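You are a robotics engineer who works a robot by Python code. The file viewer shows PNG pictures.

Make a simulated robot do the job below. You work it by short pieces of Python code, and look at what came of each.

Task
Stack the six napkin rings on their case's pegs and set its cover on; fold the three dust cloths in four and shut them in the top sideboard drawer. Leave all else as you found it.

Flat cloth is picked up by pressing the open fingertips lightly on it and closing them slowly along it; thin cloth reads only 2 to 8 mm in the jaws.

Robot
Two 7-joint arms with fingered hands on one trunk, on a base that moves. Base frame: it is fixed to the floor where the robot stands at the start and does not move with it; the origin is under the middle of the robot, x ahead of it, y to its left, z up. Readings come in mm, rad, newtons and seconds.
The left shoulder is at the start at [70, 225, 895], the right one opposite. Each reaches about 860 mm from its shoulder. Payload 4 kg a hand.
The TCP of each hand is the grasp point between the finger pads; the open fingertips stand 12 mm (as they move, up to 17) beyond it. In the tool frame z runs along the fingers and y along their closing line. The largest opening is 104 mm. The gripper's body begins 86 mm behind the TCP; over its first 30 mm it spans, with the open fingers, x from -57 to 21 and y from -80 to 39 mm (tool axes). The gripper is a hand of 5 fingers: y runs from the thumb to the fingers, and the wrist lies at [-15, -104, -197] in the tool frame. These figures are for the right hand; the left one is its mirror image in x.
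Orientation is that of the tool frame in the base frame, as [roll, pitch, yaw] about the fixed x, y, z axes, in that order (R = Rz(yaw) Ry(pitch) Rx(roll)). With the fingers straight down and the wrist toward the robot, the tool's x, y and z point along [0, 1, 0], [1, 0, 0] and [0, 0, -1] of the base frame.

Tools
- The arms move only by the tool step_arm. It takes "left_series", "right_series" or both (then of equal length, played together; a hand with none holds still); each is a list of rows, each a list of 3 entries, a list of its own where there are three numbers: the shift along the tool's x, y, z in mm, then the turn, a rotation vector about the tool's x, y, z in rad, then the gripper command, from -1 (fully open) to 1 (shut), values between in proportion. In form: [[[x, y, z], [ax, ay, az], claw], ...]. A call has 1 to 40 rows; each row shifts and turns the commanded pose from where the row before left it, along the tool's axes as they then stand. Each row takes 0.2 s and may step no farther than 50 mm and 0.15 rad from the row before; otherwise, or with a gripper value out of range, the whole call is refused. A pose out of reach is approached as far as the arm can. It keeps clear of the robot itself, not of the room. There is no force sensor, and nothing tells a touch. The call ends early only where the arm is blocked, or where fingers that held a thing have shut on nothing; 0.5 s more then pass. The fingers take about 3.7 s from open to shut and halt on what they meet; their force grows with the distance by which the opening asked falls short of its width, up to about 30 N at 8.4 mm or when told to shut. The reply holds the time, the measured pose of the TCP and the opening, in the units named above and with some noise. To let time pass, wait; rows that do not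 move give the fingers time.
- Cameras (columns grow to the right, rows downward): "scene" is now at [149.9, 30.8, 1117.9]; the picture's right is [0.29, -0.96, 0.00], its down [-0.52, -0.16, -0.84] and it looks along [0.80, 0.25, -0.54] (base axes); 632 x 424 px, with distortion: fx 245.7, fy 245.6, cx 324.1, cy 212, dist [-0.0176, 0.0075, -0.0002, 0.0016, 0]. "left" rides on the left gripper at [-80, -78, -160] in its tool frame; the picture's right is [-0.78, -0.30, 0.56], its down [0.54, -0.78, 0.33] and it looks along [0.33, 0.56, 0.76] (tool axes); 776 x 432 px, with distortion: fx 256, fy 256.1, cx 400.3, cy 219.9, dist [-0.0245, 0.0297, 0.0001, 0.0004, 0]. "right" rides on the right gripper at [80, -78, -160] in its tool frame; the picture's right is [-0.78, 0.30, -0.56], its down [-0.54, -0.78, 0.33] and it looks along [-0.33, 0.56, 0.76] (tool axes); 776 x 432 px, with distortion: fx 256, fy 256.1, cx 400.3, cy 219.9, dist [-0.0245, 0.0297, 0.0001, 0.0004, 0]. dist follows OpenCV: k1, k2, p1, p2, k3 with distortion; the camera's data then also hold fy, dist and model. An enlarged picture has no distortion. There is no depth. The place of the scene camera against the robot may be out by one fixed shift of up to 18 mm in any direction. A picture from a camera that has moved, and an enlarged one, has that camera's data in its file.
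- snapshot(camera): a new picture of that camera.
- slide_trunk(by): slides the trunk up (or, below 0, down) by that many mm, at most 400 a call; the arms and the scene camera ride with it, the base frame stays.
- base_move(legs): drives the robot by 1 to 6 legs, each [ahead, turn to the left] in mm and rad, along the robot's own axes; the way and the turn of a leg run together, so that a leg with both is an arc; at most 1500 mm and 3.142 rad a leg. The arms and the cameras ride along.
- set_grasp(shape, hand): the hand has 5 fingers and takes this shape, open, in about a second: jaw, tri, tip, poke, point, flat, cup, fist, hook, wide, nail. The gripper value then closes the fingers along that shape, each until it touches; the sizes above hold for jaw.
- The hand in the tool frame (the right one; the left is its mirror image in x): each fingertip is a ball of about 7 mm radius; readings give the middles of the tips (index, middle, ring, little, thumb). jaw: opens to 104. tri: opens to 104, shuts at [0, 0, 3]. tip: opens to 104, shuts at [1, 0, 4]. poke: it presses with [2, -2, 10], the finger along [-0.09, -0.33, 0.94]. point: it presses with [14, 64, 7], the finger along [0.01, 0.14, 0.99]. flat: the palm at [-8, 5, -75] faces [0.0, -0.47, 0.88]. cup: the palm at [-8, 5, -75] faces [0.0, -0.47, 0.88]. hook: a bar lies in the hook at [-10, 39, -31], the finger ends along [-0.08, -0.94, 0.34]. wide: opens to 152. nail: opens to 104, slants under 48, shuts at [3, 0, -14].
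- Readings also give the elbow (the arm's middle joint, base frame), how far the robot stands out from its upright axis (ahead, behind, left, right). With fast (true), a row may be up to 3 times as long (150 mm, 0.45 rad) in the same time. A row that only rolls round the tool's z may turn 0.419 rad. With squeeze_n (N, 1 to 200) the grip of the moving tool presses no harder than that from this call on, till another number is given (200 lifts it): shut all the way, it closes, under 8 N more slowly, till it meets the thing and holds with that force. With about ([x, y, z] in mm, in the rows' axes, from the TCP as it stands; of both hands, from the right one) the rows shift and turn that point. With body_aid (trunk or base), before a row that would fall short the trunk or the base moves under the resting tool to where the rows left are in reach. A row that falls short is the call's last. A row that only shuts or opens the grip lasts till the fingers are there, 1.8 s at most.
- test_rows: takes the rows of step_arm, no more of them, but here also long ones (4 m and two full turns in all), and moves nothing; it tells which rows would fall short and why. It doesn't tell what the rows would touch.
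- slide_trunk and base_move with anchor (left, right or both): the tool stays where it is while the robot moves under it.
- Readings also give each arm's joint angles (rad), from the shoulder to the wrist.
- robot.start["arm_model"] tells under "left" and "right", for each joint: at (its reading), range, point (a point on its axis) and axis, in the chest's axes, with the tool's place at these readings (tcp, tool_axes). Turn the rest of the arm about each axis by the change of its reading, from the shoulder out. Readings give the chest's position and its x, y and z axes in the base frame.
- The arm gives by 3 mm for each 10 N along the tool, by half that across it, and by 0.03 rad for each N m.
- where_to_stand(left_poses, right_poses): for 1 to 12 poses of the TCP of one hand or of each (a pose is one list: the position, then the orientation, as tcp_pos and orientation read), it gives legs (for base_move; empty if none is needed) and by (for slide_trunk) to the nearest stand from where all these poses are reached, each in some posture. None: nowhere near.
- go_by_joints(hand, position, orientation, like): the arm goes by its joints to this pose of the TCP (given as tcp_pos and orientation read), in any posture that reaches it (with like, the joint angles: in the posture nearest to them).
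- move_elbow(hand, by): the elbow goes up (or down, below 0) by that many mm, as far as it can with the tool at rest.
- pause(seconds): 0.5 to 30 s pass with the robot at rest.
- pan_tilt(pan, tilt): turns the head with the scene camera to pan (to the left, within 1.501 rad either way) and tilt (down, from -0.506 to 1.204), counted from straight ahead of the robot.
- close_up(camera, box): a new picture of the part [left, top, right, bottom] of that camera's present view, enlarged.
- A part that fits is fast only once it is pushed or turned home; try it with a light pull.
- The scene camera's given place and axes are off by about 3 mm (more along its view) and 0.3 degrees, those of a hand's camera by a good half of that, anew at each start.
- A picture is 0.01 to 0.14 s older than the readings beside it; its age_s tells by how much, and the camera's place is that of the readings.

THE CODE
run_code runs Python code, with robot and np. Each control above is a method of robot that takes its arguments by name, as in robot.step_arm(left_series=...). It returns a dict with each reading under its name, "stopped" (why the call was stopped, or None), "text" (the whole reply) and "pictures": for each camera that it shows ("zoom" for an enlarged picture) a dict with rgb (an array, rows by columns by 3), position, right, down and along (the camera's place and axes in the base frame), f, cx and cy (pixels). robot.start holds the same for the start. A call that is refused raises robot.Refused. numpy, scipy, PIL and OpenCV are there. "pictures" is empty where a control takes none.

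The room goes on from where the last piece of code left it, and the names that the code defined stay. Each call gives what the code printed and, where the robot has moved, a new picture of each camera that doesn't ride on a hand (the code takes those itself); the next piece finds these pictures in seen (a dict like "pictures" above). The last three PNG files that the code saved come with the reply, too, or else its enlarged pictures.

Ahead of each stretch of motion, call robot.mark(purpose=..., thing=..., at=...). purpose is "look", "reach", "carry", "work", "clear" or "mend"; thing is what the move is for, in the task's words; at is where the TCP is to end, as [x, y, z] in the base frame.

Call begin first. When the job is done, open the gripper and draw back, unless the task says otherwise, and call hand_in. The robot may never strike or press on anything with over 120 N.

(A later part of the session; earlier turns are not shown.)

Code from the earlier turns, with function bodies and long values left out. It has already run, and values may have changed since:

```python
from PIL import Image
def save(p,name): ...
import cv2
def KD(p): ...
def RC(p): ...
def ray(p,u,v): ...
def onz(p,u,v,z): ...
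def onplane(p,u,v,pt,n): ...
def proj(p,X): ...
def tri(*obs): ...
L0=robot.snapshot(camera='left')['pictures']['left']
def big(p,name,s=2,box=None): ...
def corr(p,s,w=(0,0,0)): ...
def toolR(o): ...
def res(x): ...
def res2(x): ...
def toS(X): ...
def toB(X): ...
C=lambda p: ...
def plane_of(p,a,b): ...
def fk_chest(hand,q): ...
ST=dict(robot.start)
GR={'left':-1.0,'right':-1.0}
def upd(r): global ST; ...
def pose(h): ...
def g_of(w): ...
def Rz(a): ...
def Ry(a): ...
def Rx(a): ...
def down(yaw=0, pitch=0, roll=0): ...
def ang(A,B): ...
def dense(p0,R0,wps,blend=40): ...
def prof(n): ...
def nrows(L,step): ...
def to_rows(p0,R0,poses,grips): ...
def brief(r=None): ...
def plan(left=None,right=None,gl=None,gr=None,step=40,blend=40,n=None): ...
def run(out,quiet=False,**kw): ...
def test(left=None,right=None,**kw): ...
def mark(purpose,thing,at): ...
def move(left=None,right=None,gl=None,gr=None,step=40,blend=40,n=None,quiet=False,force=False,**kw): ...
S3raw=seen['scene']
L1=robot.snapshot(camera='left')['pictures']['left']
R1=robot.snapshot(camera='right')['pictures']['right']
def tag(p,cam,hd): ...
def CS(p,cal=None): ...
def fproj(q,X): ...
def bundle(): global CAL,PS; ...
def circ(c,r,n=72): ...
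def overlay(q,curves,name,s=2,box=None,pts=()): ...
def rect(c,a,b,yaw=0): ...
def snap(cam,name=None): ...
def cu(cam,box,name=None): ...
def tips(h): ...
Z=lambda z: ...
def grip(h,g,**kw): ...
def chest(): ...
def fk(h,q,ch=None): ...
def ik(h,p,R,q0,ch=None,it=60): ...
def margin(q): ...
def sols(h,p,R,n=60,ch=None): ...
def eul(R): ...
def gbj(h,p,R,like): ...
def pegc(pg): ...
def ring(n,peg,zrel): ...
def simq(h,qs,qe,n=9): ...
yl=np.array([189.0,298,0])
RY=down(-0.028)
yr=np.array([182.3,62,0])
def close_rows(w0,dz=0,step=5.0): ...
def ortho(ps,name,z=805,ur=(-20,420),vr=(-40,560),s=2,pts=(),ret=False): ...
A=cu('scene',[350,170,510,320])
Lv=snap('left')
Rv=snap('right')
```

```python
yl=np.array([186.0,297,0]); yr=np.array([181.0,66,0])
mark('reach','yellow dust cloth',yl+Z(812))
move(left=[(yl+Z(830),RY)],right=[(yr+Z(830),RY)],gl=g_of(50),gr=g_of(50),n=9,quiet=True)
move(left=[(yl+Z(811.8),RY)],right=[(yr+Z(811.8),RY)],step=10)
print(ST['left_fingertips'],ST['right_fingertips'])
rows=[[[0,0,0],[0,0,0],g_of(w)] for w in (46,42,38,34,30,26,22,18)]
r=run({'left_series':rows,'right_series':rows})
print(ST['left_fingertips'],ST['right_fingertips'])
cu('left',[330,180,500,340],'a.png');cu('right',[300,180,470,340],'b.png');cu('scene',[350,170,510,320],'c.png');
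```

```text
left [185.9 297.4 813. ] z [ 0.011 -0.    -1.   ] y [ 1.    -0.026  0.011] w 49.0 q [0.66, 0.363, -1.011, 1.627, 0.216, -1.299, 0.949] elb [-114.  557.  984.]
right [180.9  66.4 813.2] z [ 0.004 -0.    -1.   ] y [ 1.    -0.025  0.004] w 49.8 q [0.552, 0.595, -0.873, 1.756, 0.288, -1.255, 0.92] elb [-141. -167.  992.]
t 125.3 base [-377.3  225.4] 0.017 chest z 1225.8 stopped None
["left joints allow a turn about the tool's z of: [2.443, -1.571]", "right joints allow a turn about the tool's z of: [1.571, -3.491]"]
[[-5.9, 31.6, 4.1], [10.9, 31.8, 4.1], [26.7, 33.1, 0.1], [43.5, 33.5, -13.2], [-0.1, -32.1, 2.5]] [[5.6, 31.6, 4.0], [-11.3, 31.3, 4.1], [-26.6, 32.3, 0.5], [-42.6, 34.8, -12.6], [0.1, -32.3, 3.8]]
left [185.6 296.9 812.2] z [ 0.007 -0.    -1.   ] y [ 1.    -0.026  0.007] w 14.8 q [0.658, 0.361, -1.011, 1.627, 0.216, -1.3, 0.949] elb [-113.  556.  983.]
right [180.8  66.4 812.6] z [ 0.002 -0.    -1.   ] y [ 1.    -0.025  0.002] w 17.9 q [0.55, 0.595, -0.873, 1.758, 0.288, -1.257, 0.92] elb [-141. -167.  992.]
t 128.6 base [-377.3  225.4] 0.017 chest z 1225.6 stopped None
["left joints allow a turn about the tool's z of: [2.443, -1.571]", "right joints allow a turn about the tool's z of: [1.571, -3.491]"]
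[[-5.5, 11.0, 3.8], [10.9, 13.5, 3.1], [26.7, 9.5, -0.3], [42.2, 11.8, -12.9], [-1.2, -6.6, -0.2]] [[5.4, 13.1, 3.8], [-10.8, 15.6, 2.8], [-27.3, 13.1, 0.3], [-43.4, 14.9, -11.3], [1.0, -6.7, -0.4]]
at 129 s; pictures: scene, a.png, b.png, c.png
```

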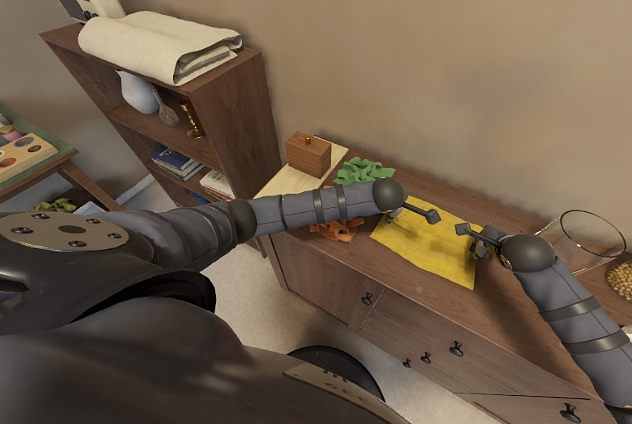

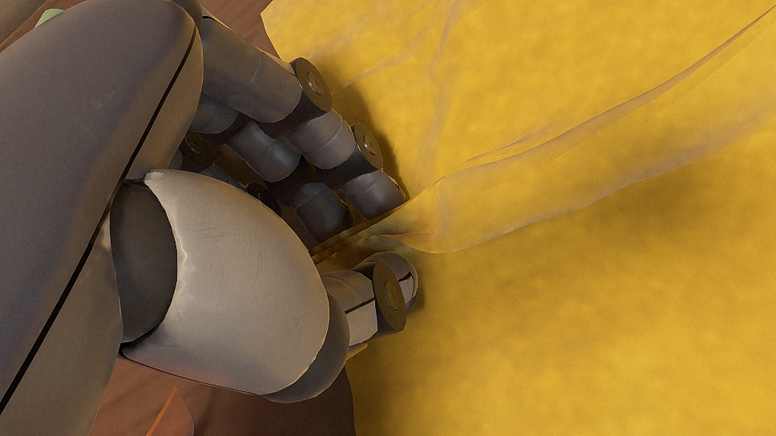

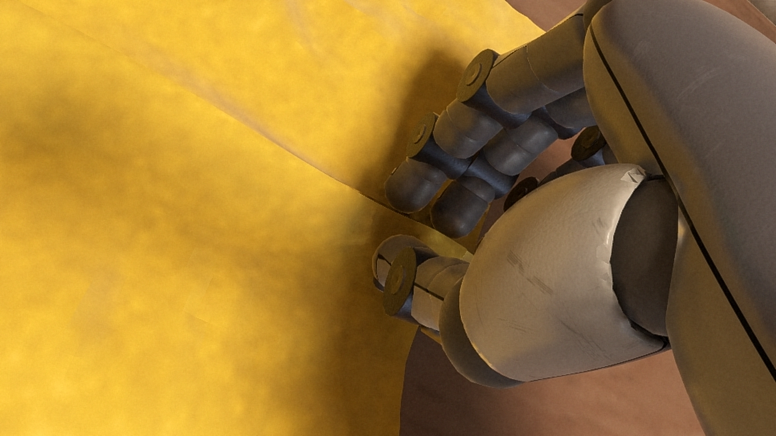

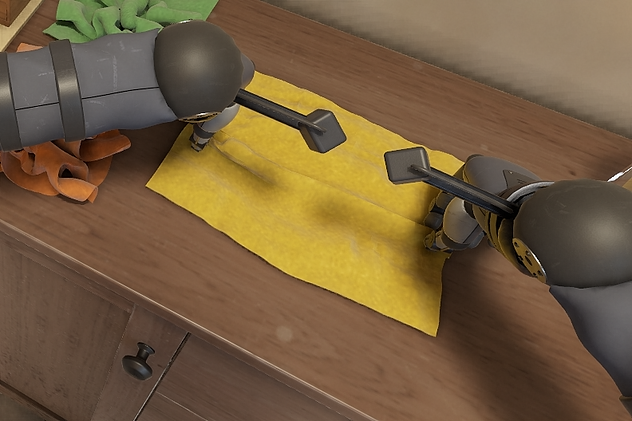

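```python
rows=[[[0,0,0],[0,0,0],1.0]]
r=run({'left_series':rows,'right_series':rows},squeeze_n=15)
print(ST['left_fingertips'],ST['right_fingertips'])
mark('work','yellow dust cloth',yl+Z(860))
move(left=[(yl+Z(860),RY)],right=[(yr+Z(860),RY)],step=12)
print(ST['left_fingertips'],ST['right_fingertips'])
cu('left',[330,180,500,340],'a.png');cu('right',[300,180,470,340],'b.png');cu('scene',[350,170,510,320],'c.png');
```

```text
left [186.3 296.9 814. ] z [ 0.011 -0.    -1.   ] y [ 1.    -0.026  0.011] w 0.0 q [0.661, 0.361, -1.011, 1.628, 0.216, -1.302, 0.949] elb [-113.  557.  984.]
right [180.6  66.2 812.6] z [ 0.002 -0.    -1.   ] y [ 1.    -0.025  0.002] w 11.0 q [0.55, 0.595, -0.873, 1.758, 0.288, -1.257, 0.92] elb [-141. -167.  992.]
t 131.0 base [-377.3  225.4] 0.017 chest z 1225.6 stopped None
["left joints allow a turn about the tool's z of: [2.443, -1.571]", "right joints allow a turn about the tool's z of: [1.571, -3.491]"]
[[-5.0, 4.8, 5.3], [11.4, 5.1, 4.4], [27.1, -1.6, 1.2], [42.3, 1.2, -11.8], [0.0, -9.8, 4.0]] [[5.5, 10.8, 3.4], [-11.2, 11.7, 2.9], [-27.7, 8.3, 0.1], [-42.7, 10.9, -12.2], [0.9, -3.7, 0.4]]
left [186.1 297.3 858.3] z [-0.006  0.003 -1.   ] y [ 1.    -0.028 -0.006] w 0.0 q [0.723, 0.37, -0.986, 1.707, 0.29, -1.422, 0.929] elb [-98. 560. 998.]
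right [181.   66.2 859.9] z [ 0.002 -0.    -1.   ] y [ 1.    -0.025  0.002] w 11.0 q [0.604, 0.611, -0.834, 1.847, 0.353, -1.375, 0.899] elb [-130. -172. 1004.]
t 132.6 base [-377.3  225.4] 0.017 chest z 1225.6 stopped None
["left joints allow a turn about the tool's z of: [2.793, -1.047]", "right joints allow a turn about the tool's z of: [1.047, -3.665]"]
[[-5.0, 4.8, 5.3], [11.4, 5.1, 4.4], [27.1, -1.6, 1.2], [42.3, 1.2, -11.8], [0.0, -9.8, 4.0]] [[5.5, 10.8, 3.4], [-11.2, 11.7, 2.9], [-27.7, 8.3, 0.1], [-42.7, 10.9, -12.2], [0.9, -3.7, 0.4]]
at 133 s; pictures: scene, a.png, b.png, c.png
```

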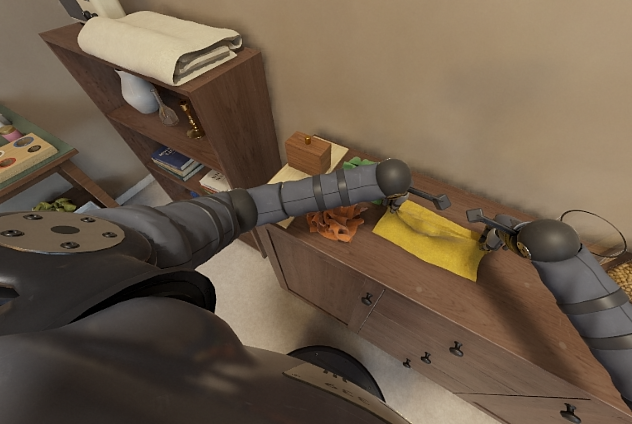

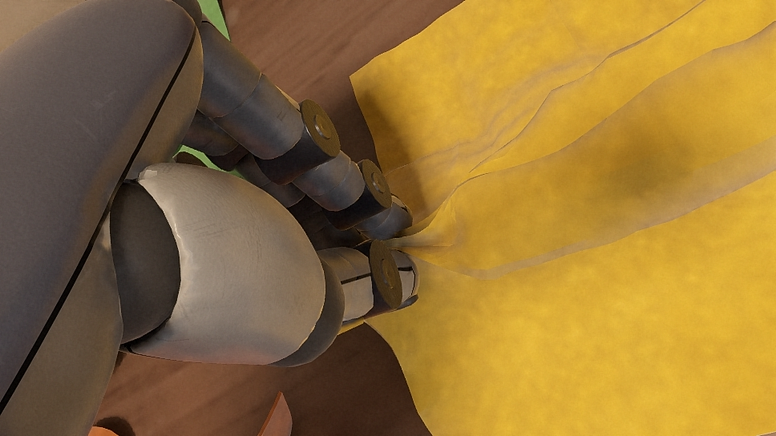

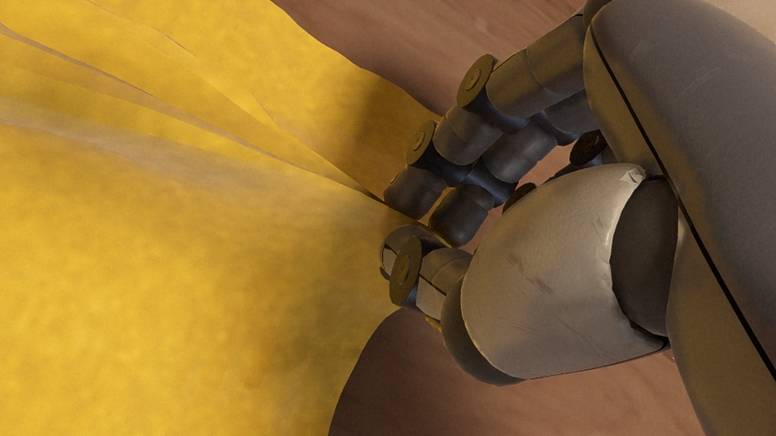

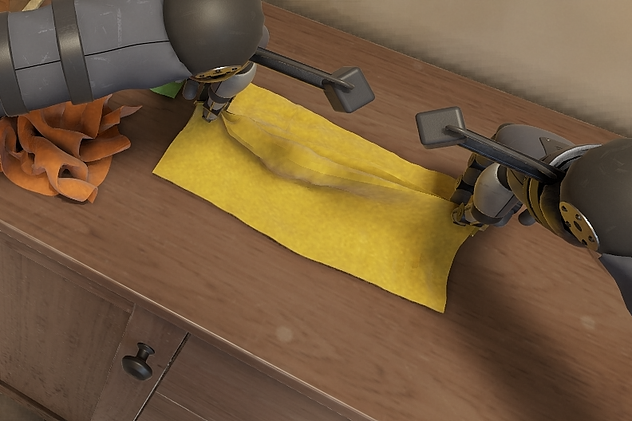

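```python
mark('work','yellow dust cloth',[195,299,945])
move(left=[([200,299,945],RY)],right=[([195,64,945],RY)],step=25)
A=cu('scene',[350,150,510,300],'c.png');Lv=snap('left','a.png');Rv=snap('right','b.png')
```

```text
left [200.5 298.6 944.3] z [-0.002 -0.003 -1.   ] y [ 1.    -0.028 -0.002] w 0.0 q [0.864, 0.356, -0.915, 1.763, 0.41, -1.587, 0.885] elb [ -67.  557. 1030.]
right [195.2  63.6 945.1] z [ 0.002  0.002 -1.   ] y [ 1.    -0.025  0.002] w 11.0 q [0.761, 0.609, -0.775, 1.901, 0.49, -1.555, 0.853] elb [ -97. -172. 1033.]
t 134.3 base [-377.3  225.4] 0.017 chest z 1225.0 stopped None
["left joints allow a turn about the tool's z of: [2.793, -0.698]", "right joints allow a turn about the tool's z of: [0.698, -3.665]"]
at 136 s; pictures: scene, c.png, a.png, b.png
```

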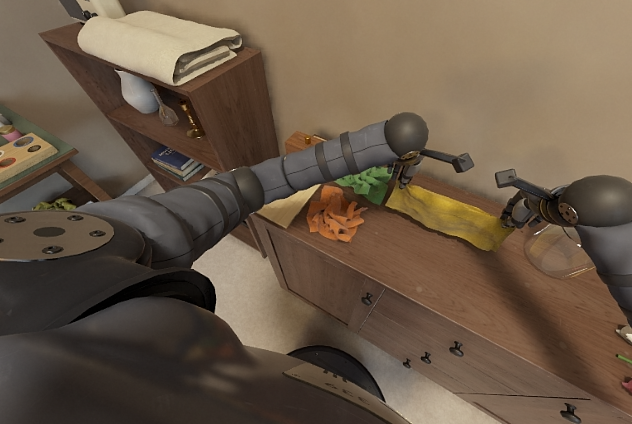

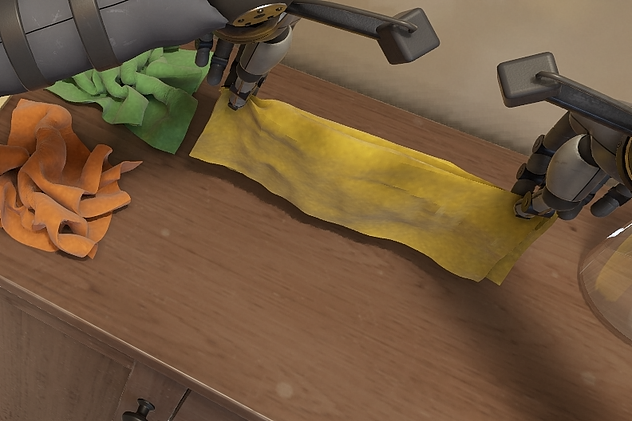

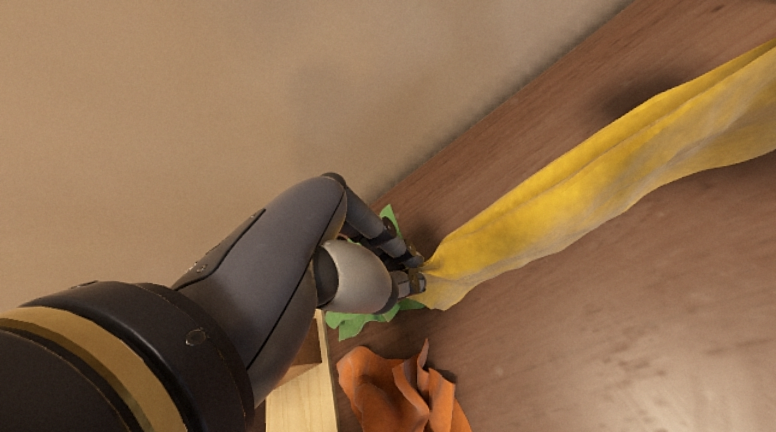

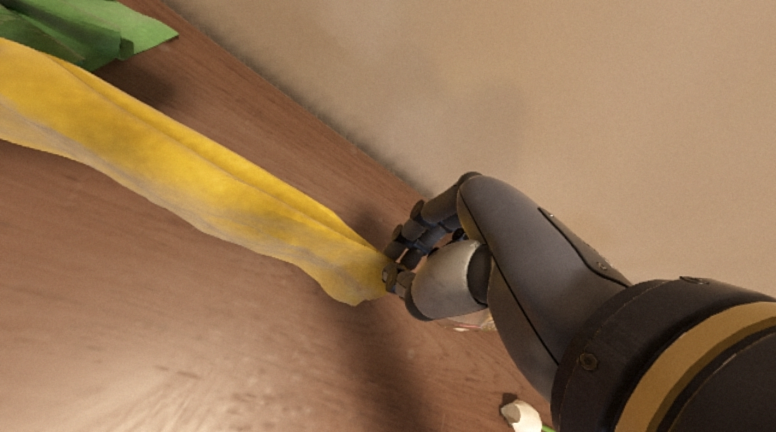

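```python
for uv in[(189,155),(300,212),(480,280),(499,285),(400,150)]:
    print(uv,[onplane(CS(A),*uv,[u,0,0],[1,0,0]).round() for u in(180,195,210)])
print(tri((CS(A),189,155),(CS(Lv),445,309)),tri((CS(A),480,280),(CS(Rv),345,303)))
```

```text
(189, 155) [array([180., 323., 858.]), array([195., 325., 840.]), array([210., 327., 821.])]
(300, 212) [array([180., 207., 845.]), array([195., 205., 826.]), array([210., 203., 807.])]
(480, 280) [array([180.,  51., 857.]), array([195.,  44., 838.]), array([210.,  37., 820.])]
(499, 285) [array([180.,  38., 861.]), array([195.,  30., 842.]), array([210.,  22., 824.])]
(400, 150) [array([180., 168., 967.]), array([195., 165., 952.]), array([210., 162., 937.])]
(array([187.734, 322.895, 847.145]), [1.4, 1.4]) (array([178.762,  56.04 , 857.473]), [4.2, 4.2])
at 136 s; pictures: none, as the robot has not moved
```

```python
def RYp(p): return down(-0.028,np.radians(p))
mark('work','yellow dust cloth',[82,299,820])
wl=[([188,299,905],RYp(5)),([135,299,846],RYp(15)),([82,299,820],RYp(22))]
wr=[([183,64,905],RYp(5)),([130,64,846],RYp(15)),([77,64,820],RYp(22))]
move(left=wl,right=wr,step=16,blend=25)
A=cu('scene',[330,170,510,330],'c.png');Lv=snap('left','a.png');Rv=snap('right','b.png')
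```

```text
left [ 81.8 299.4 820.6] z [ 0.376 -0.009 -0.927] y [ 0.926 -0.029  0.376] w 0.0 q [0.356, 0.538, -1.182, 2.044, -0.442, -1.295, 1.285] elb [-206.  607.  954.]
right [ 76.7  65.2 820.4] z [ 0.367 -0.011 -0.93 ] y [ 0.93  -0.028  0.367] w 10.6 q [0.162, 0.764, -0.96, 2.157, -0.419, -1.19, 1.316] elb [-247. -214.  981.]
t 139.4 base [-377.3  225.4] 0.017 chest z 1225.4 stopped None
["left joints allow a turn about the tool's z of: [1.745, -1.571]", "right joints allow a turn about the tool's z of: [1.745, -1.745]"]
at 139 s; pictures: scene, c.png, a.png, b.png
```

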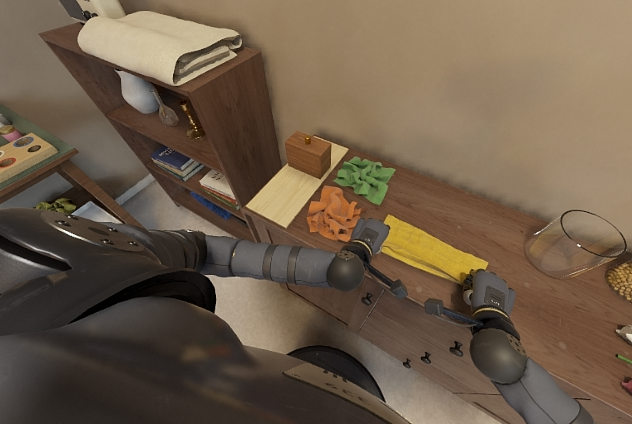

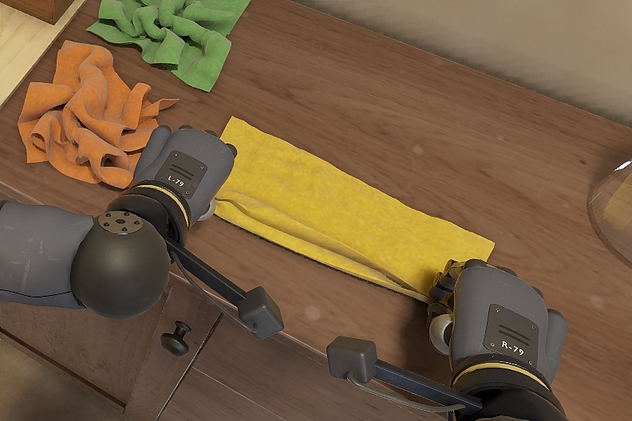

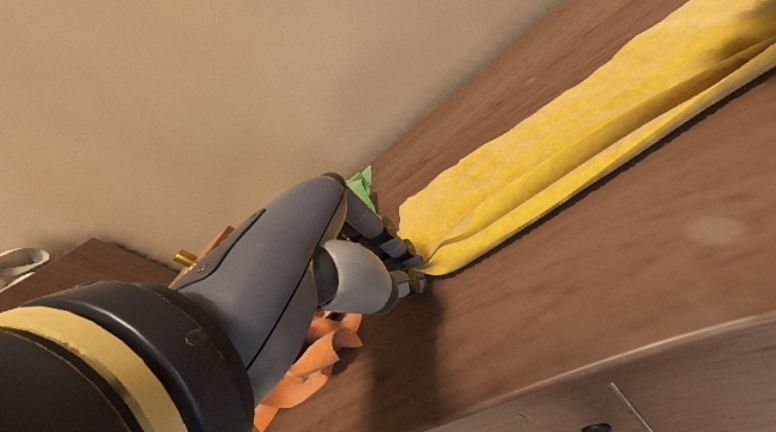

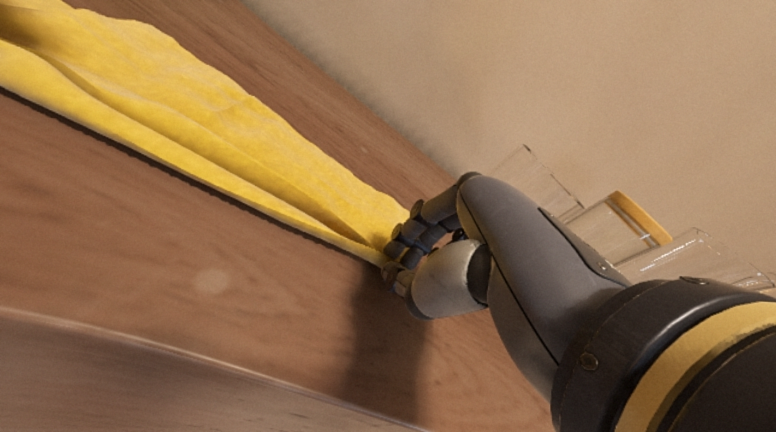

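```python
mark('clear','yellow dust cloth',[60,330,900])
rows=[[[0,0,0],[0,0,0],g_of(26)]]
run({'left_series':rows,'right_series':rows},quiet=True)
move(left=[([66,302,845],RYp(20)),([70,345,915],RYp(10))],right=[([61,61,845],RYp(20)),([40,-40,900],RYp(10))],gl=g_of(45),gr=g_of(50),step=25)
A=cu('scene',[350,190,500,310],'c.png');Lv=snap('left','a.png');Rv=snap('right','b.png')
```

```text
left [ 69.4 344.4 915. ] z [ 0.172 -0.006 -0.985] y [ 0.985 -0.032  0.172] w 43.7 q [0.522, 0.648, -0.983, 2.32, 0.094, -1.587, 1.079] elb [-170.  640.  994.]
right [ 38.9 -40.7 899.8] z [ 0.179 -0.003 -0.984] y [ 0.983 -0.029  0.179] w 49.8 q [0.168, 1.285, -0.735, 2.438, 0.161, -1.136, 1.319] elb [-265. -310. 1123.]
t 142.4 base [-377.3  225.4] 0.017 chest z 1225.3 stopped None
["left joints allow a turn about the tool's z of: [4.538, -1.047]", "right joints allow a turn about the tool's z of: [0.873, -0.698]"]
at 142 s; pictures: scene, c.png, a.png, b.png
```

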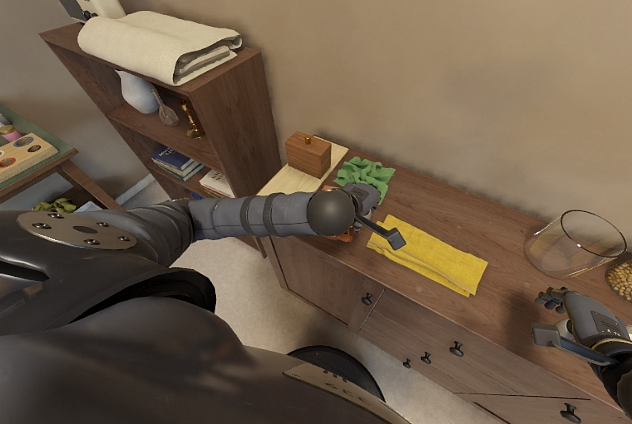

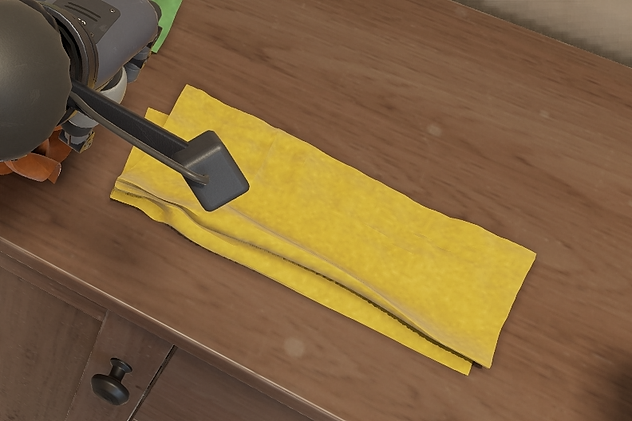

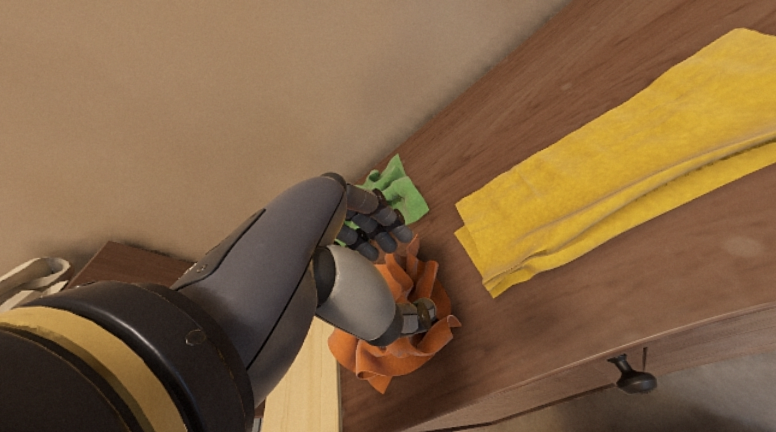

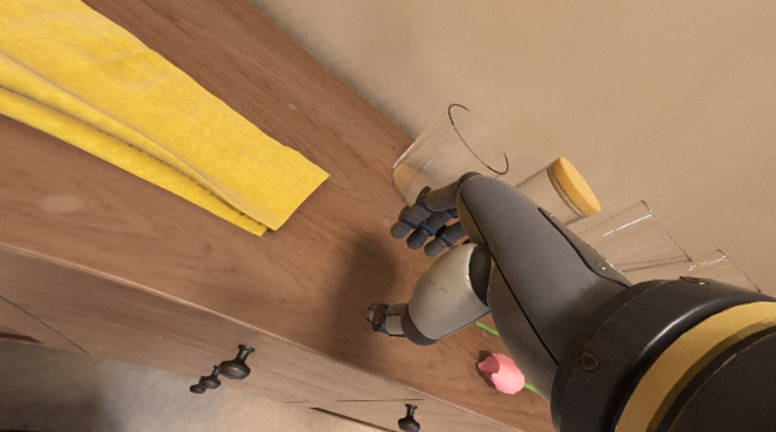

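```python
ortho([A,Lv,Rv],'a.png',ur=(20,240),vr=(10,350),s=1.6)
for z in(200,300,400,770):
    print(z,[onz(CS(R1),u,v,z).round() for u,v in[(0,431),(100,431),(195,400),(100,322),(0,338)]],[onz(CS(L1),u,v,z).round() for u,v in[(775,431),(640,350),(775,277)]])
print(onz(CS(S3raw),330,347,250),onz(CS(S3raw),330,362,1280))
K1=cu('right',[180,320,290,410],'b.png')
big(L0,'c.png',1)
```

```text
200 [array([-333.,  288.,  200.]), array([-321.,  144.,  200.]), array([-232.,    4.,  200.]), array([-132.,  322.,  200.]), array([-201.,  428.,  200.])] [array([-376.,  339.,  200.]), array([-206.,  437.,  200.]), array([-128.,  110.,  200.])]
300 [array([-309.,  268.,  300.]), array([-297.,  138.,  300.]), array([-217.,   11.,  300.]), array([-126.,  299.,  300.]), array([-188.,  395.,  300.])] [array([-353.,  357.,  300.]), array([-199.,  445.,  300.]), array([-128.,  150.,  300.])]
400 [array([-284.,  248.,  400.]), array([-274.,  131.,  400.]), array([-202.,   17.,  400.]), array([-120.,  276.,  400.]), array([-176.,  362.,  400.])] [array([-330.,  375.,  400.]), array([-192.,  454.,  400.]), array([-129.,  189.,  400.])]
770 [array([-193.,  174.,  770.]), array([-187.,  106.,  770.]), array([-145.,   39.,  770.]), array([-97., 191., 770.]), array([-130.,  241.,  770.])] [array([-245.,  440.,  770.]), array([-166.,  485.,  770.]), array([-130.,  334.,  770.])]
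[-128.057  308.444  250.   ] [-251.275  267.372 1280.   ]
at 142 s; pictures: a.png, b.png, c.png
```

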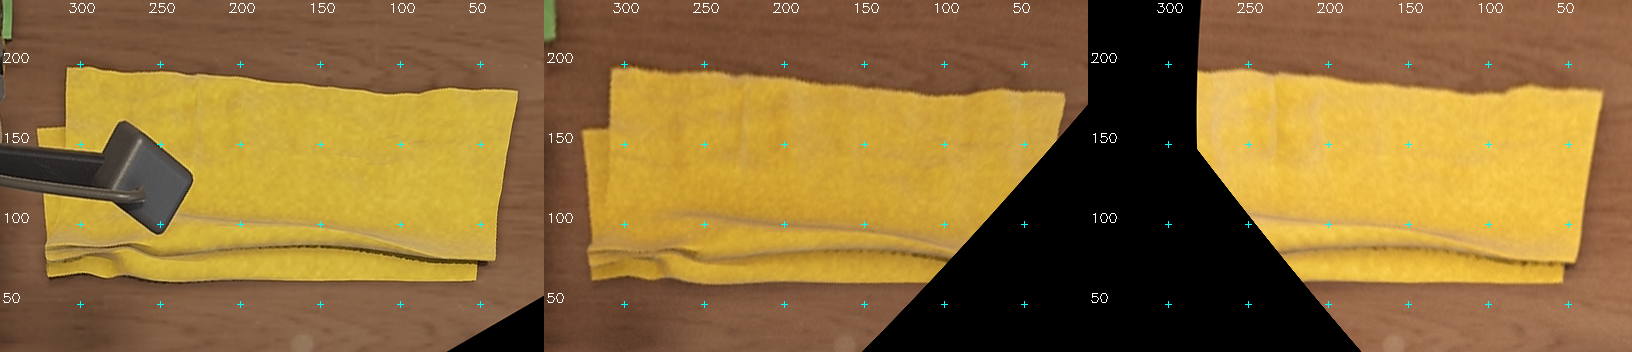

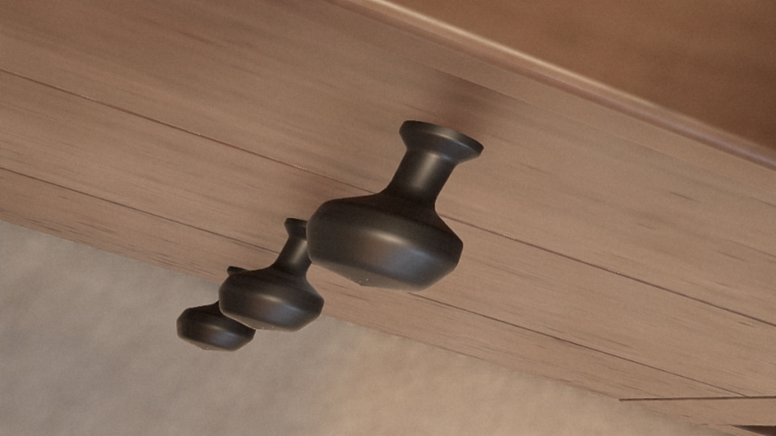

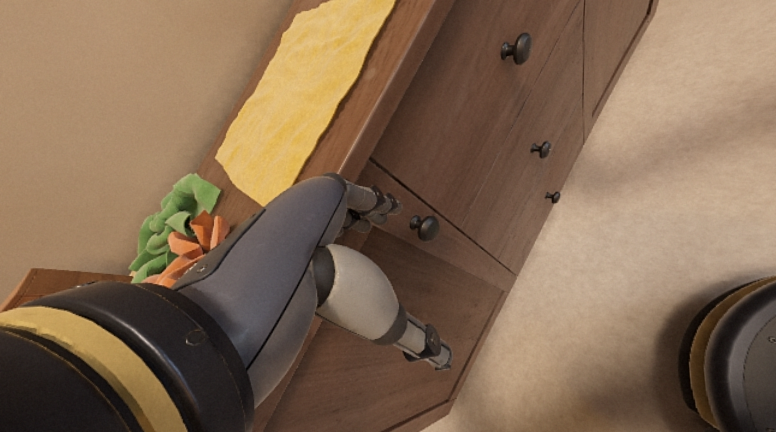

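```python
def pinch(hs,w0,sq=15,step=4.0):
    ws=list(np.arange(w0-step,13,-step))
    rows=[[[0,0,0],[0,0,0],g_of(w)] for w in ws]
    run({h+'_series':rows+[[[0,0,0],[0,0,0],1.0]] for h in hs},quiet=True,squeeze_n=sq)
    for h in hs: print(h,pose(h)[0].round(1),'w',ST[h+'_width'],ST[h+'_fingertips'])
def looks(box=[350,170,510,320]):
    global A,Lz,Rz_
    Lz=cu('left',[310,160,520,360],'a.png');Rz_=cu('right',[280,160,490,360],'b.png');A=cu('scene',box,'c.png')
a=np.array([171.0,292,0]); b=np.array([158.5,44,0]); RY=down(-0.03)
mark('mend','yellow dust cloth',a+Z(812))
move(left=[(a+[-10,5,870],RY),(a+Z(828),RY)],right=[(b+[-10,-5,870],RY),(b+Z(828),RY)],gl=g_of(27),gr=g_of(27),step=30,quiet=True)
move(left=[(a+Z(812),RY)],right=[(b+Z(812),RY)],step=10)
print(ST['left_fingertips'],ST['right_fingertips'])
pinch(['left','right'],27)
looks()
```

```text
left [170.5 292.2 813.5] z [-0.001  0.005 -1.   ] y [ 1.    -0.03  -0.002] w 27.4 q [0.641, 0.363, -1.018, 1.674, 0.202, -1.339, 0.963] elb [-119.  557.  980.]
right [157.8  44.3 813.8] z [ 0.001 -0.003 -1.   ] y [ 0.999 -0.032  0.002] w 27.0 q [0.518, 0.695, -0.892, 1.85, 0.302, -1.25, 0.972] elb [-157. -195. 1003.]
t 145.1 base [-377.3  225.4] 0.017 chest z 1226.0 stopped None
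["left joints allow a turn about the tool's z of: [2.793, -1.396]", "right joints allow a turn about the tool's z of: [1.222, -3.665]"]
[[-6.4, 19.5, 4.5], [10.4, 21.3, 3.4], [28.7, 20.9, 1.5], [43.7, 22.8, -12.3], [-0.1, -20.7, 3.0]] [[6.2, 19.5, 4.5], [-11.4, 19.8, 4.1], [-27.6, 21.1, 0.0], [-43.0, 23.2, -12.0], [-0.1, -21.7, 3.5]]
left [170.4 292.7 812.5] w 11.0 [[-5.2, 10.5, 3.1], [10.7, 10.4, 1.9], [27.7, 7.6, 1.4], [41.3, 11.0, -11.5], [-0.9, -2.8, -0.2]]
right [157.7  44.2 813.2] w 11.4 [[6.0, 12.3, 3.0], [-10.7, 10.1, 2.4], [-26.9, 9.4, 0.8], [-42.9, 10.8, -11.7], [1.8, 0.5, -0.8]]
at 147 s; pictures: scene, a.png, b.png, c.png
```

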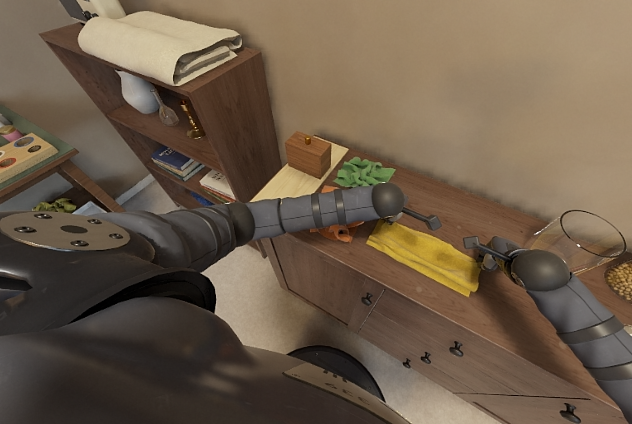

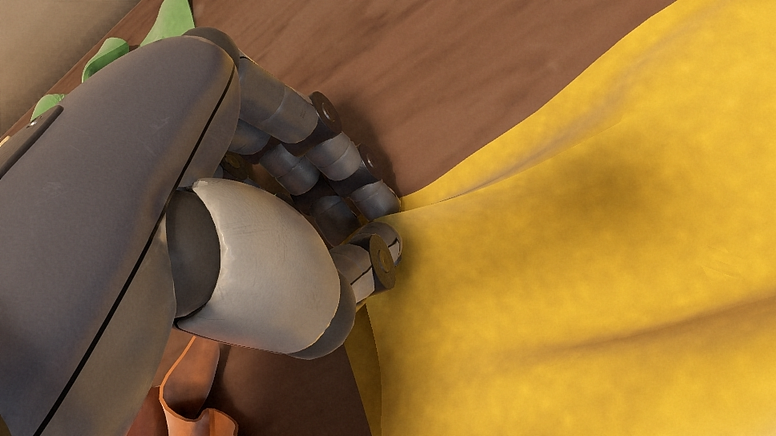

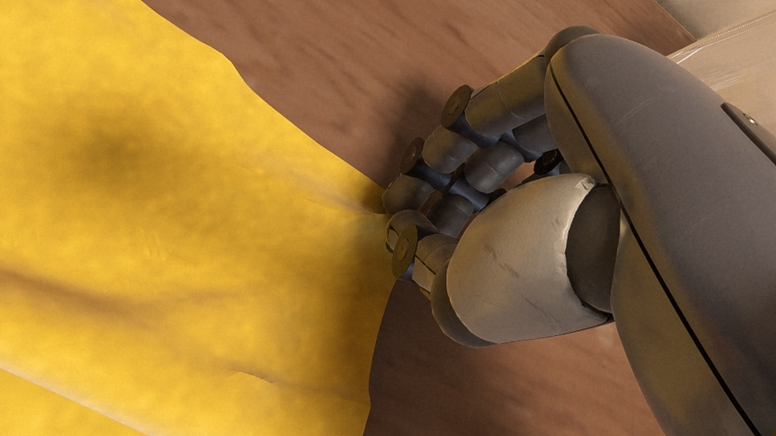

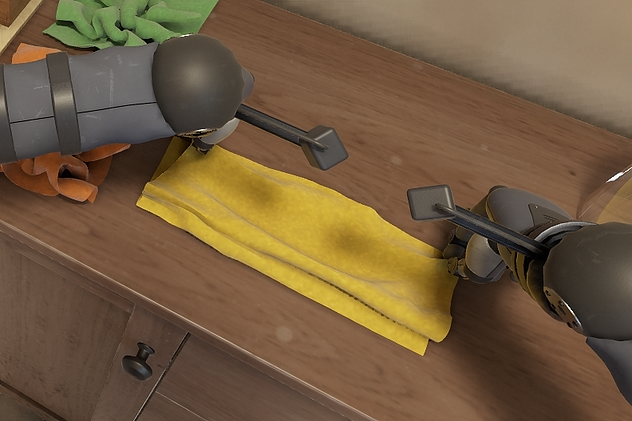

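```python
mark('work','yellow dust cloth',[70,305,935])
move(left=[([160,294,850],RY),([120,300,905],RY),([72,306,935],RY)],right=[([150,47,850],RY),([115,54,905],RY),([68,59,935],RY)],step=20)
print(ST['left_fingertips'],ST['right_fingertips'])
A=cu('scene',[330,170,510,330],'c.png');Lv=snap('left','a.png');Rv=snap('right','b.png')
```

```text
left [ 71.8 306.1 935.2] z [ 0.003 -0.004 -1.   ] y [ 1.    -0.028  0.004] w 4.2 q [0.653, 0.461, -0.946, 2.22, 0.291, -1.803, 1.037] elb [-122.  587.  992.]
right [ 68.1  58.1 934.2] z [-0.002  0.003 -1.   ] y [ 1.    -0.03  -0.002] w 2.7 q [0.564, 0.796, -0.815, 2.342, 0.433, -1.67, 1.087] elb [-159. -221. 1029.]
t 149.0 base [-377.3  225.4] 0.017 chest z 1225.7 stopped None
["left joints allow a turn about the tool's z of: [4.363, -0.349]", "right joints allow a turn about the tool's z of: [1.396, -4.363]"]
[[-4.6, 10.2, 3.7], [11.5, 8.0, 3.0], [28.1, 3.6, 0.3], [42.9, 6.6, -11.9], [-0.2, -2.6, 0.5]] [[5.7, 9.4, 4.0], [-9.5, 4.6, 1.5], [-27.0, 3.6, 0.0], [-43.0, 5.6, -12.3], [-0.2, 1.6, -1.4]]
at 149 s; pictures: scene, c.png, a.png, b.png
```

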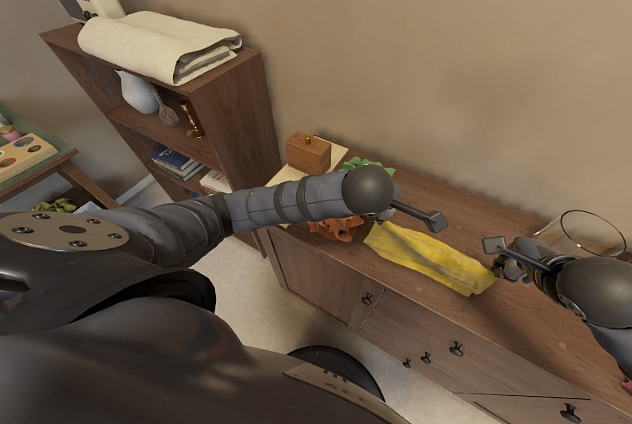

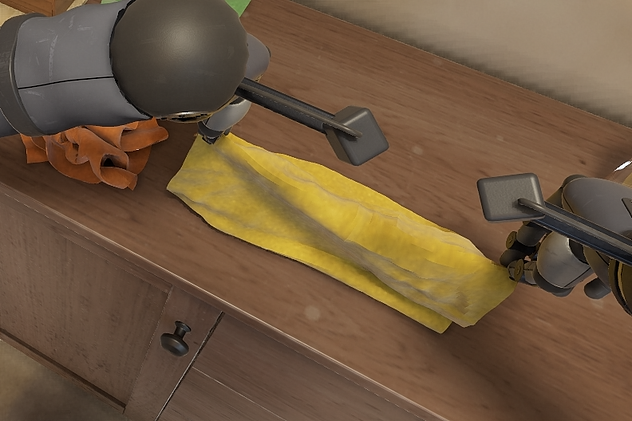

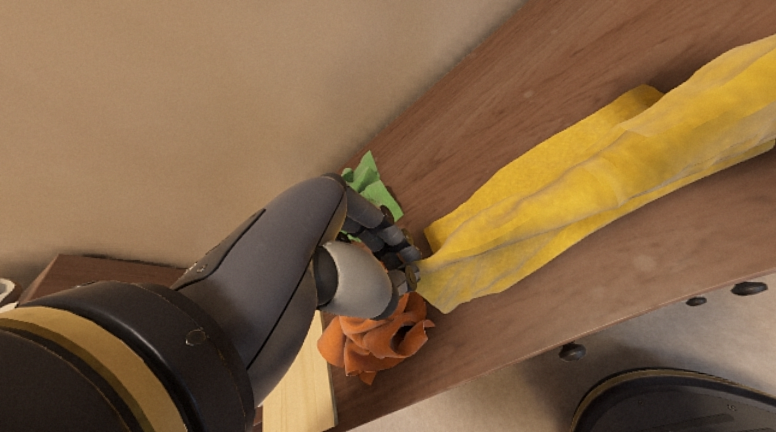

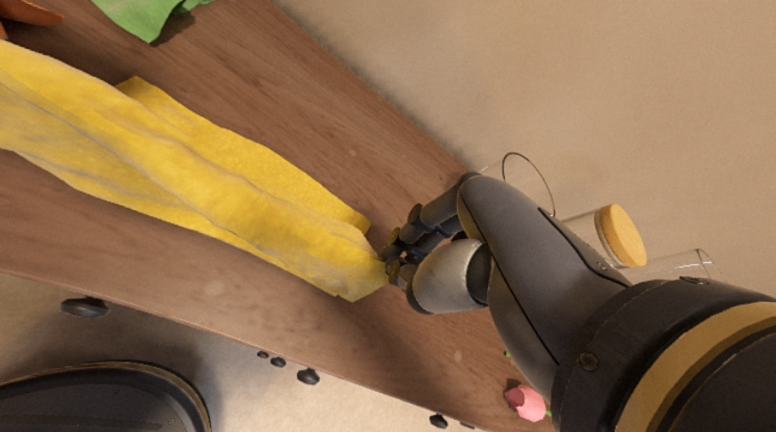

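```python
print(tri((CS(Lv),424,231),(CS(Rv),137,76)),tri((CS(Lv),648,84),(CS(Rv),369,225)))
mark('work','yellow dust cloth',[-28,306,942])
r=upd(robot.base_move(legs=[[-70,0]])); brief(r)
move(left=[([-26,307,943],RY)],right=[([-28,60,943],RY)],step=15)
A=cu('scene',[330,150,510,310],'c.png');Lv=snap('left','a.png');Rv=snap('right','b.png')
```

```text
(array([172.753, 325.139, 804.89 ]), [1.2, 1.2]) (array([159.627,  53.613, 816.303]), [0.5, 0.5])
left [  5.  304.7 934. ] z [-0.    -0.002 -1.   ] y [ 1.    -0.028 -0.   ] w 4.2 q [0.654, 0.461, -0.948, 2.217, 0.293, -1.801, 1.035] elb [-190.  586.  992.]
right [  1.1  56.9 933.6] z [-0.004  0.003 -1.   ] y [ 1.    -0.03  -0.004] w 2.7 q [0.565, 0.794, -0.815, 2.34, 0.435, -1.672, 1.087] elb [-227. -222. 1029.]
t 150.9 base [-445.1  225.6] 0.011 chest z 1225.7 stopped None
left [-27.2 307.6 943.4] z [ 0.002 -0.002 -1.   ] y [ 1.    -0.028  0.002] w 4.2 q [0.627, 0.469, -0.955, 2.327, 0.278, -1.883, 1.068] elb [-198.  589.  988.]
right [-29.6  60.2 943.5] z [-0.001  0.004 -1.   ] y [ 0.999 -0.032 -0.002] w 2.7 q [0.543, 0.805, -0.815, 2.445, 0.422, -1.745, 1.131] elb [-232. -224. 1028.]
t 152.4 base [-445.1  225.6] 0.011 chest z 1225.7 stopped None
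["left joints allow a turn about the tool's z of: [4.538, -0.175]", "right joints allow a turn about the tool's z of: [0.349, -4.363]"]
at 153 s; pictures: scene, c.png, a.png, b.png
```

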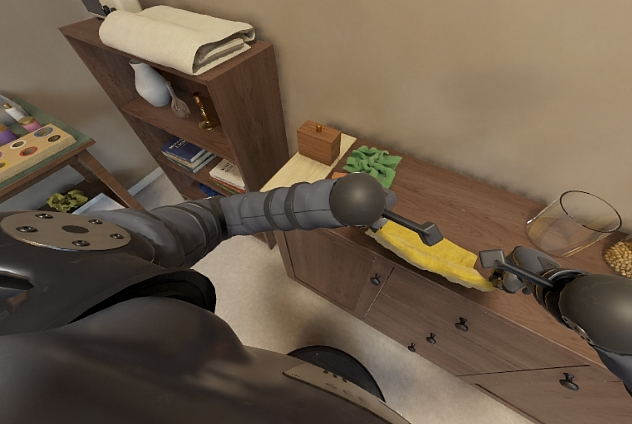

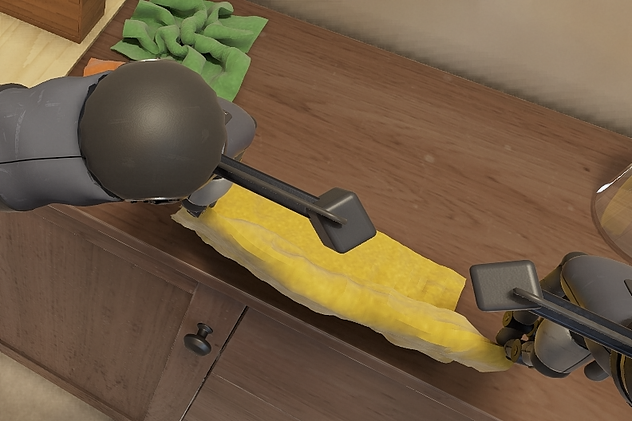

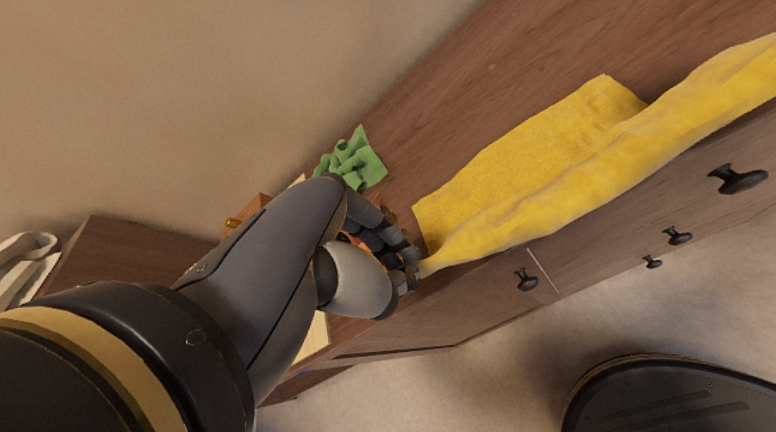

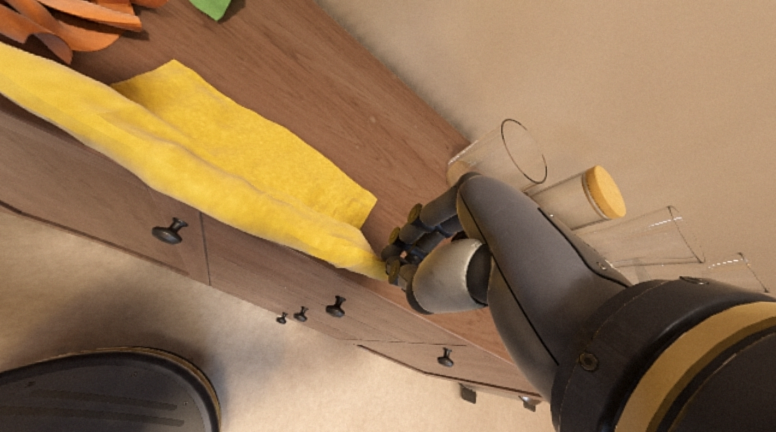

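```python
cl=tri((CS(Lv),412,205),(CS(Rv),174,59));cr=tri((CS(Lv),603,74),(CS(Rv),378,199));print(cl,cr,onz(CS(Rv),378,199,806))
cl=cl[0];cr=cr[0]
a=np.array([cl[0]-38,cl[1]-17,0]); b=np.array([cr[0]-38,cr[1]+15,0]); print(a,b)
mark('work','yellow dust cloth',a+Z(814))
move(left=[([8,308,917],RY),([70,308,890],RY),(a+[-12,0,835],RY),(a+Z(816),RY)],right=[([3,63,917],RY),([64,64,890],RY),(b+[-12,0,835],RY),(b+Z(816),RY)],step=16,blend=20)
A=cu('scene',[330,150,510,310],'c.png');Lv=snap('left','a.png');Rv=snap('right','b.png')
```

```text
(array([118.313, 324.978, 815.998]), [0.5, 0.5]) (array([117.293,  52.956, 806.526]), [1.0, 1.0]) [118.938  52.618 806.   ]
[ 80.313 307.978   0.   ] [79.293 67.956  0.   ]
left [ 80.6 307.1 816.2] z [ 0.002 -0.002 -1.   ] y [ 1.    -0.028  0.002] w 4.2 q [0.586, 0.428, -0.997, 1.78, 0.195, -1.361, 0.97] elb [-204.  575.  976.]
right [ 80.2  67.9 817.1] z [ 0.001 -0.004 -1.   ] y [ 1.    -0.03   0.002] w 3.0 q [0.527, 0.649, -0.922, 1.88, 0.264, -1.309, 1.009] elb [-221. -184.  997.]
t 155.9 base [-445.1  225.6] 0.011 chest z 1225.7 stopped None
["left joints allow a turn about the tool's z of: [3.665, -1.222]", "right joints allow a turn about the tool's z of: [1.047, -3.84]"]
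at 156 s; pictures: scene, c.png, a.png, b.png
```

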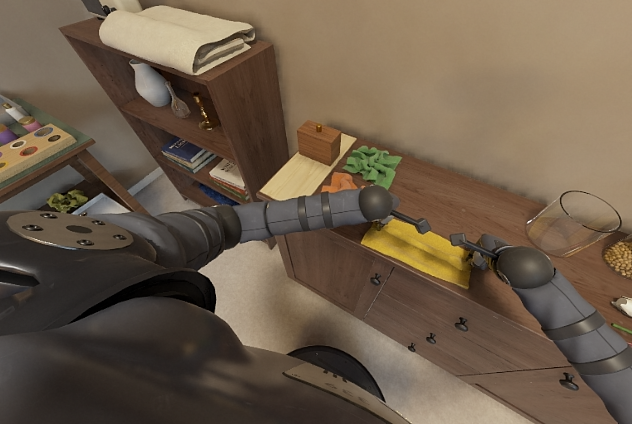

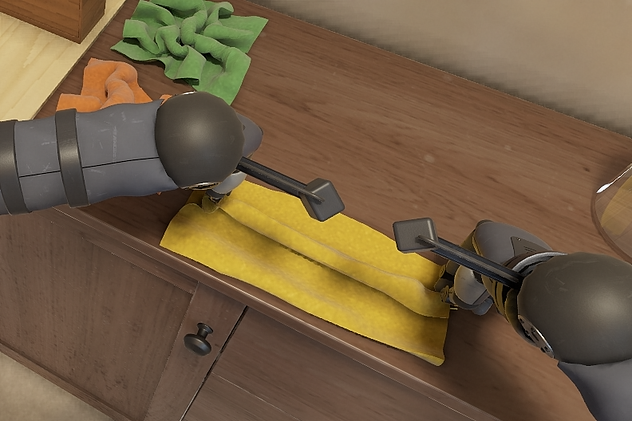

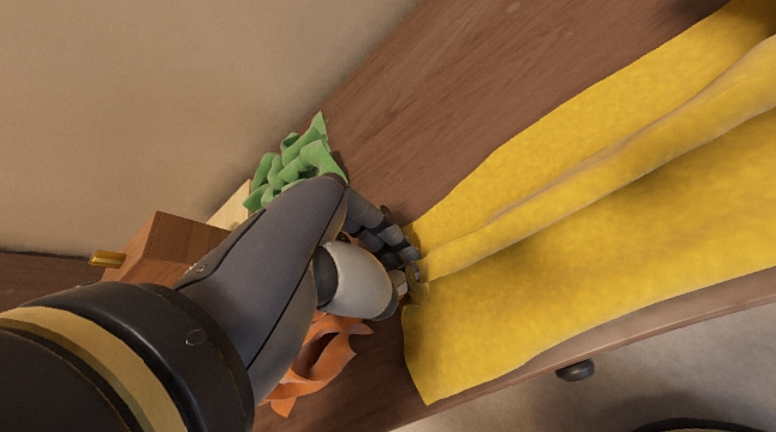

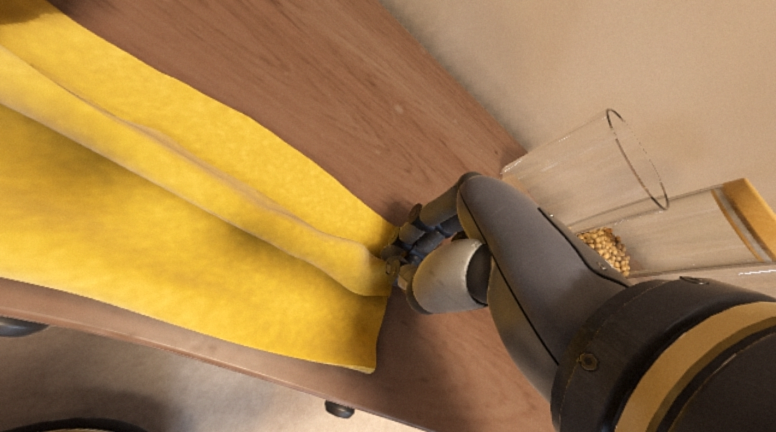

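```python
ortho([A,Lv,Rv],'a.png',ur=(-40,180),vr=(10,350),s=1.6)
cu('scene',[350,195,490,300],'b.png');cu('right',[150,130,450,400],'c.png');
```

```text
at 156 s; pictures: a.png, b.png, c.png
```

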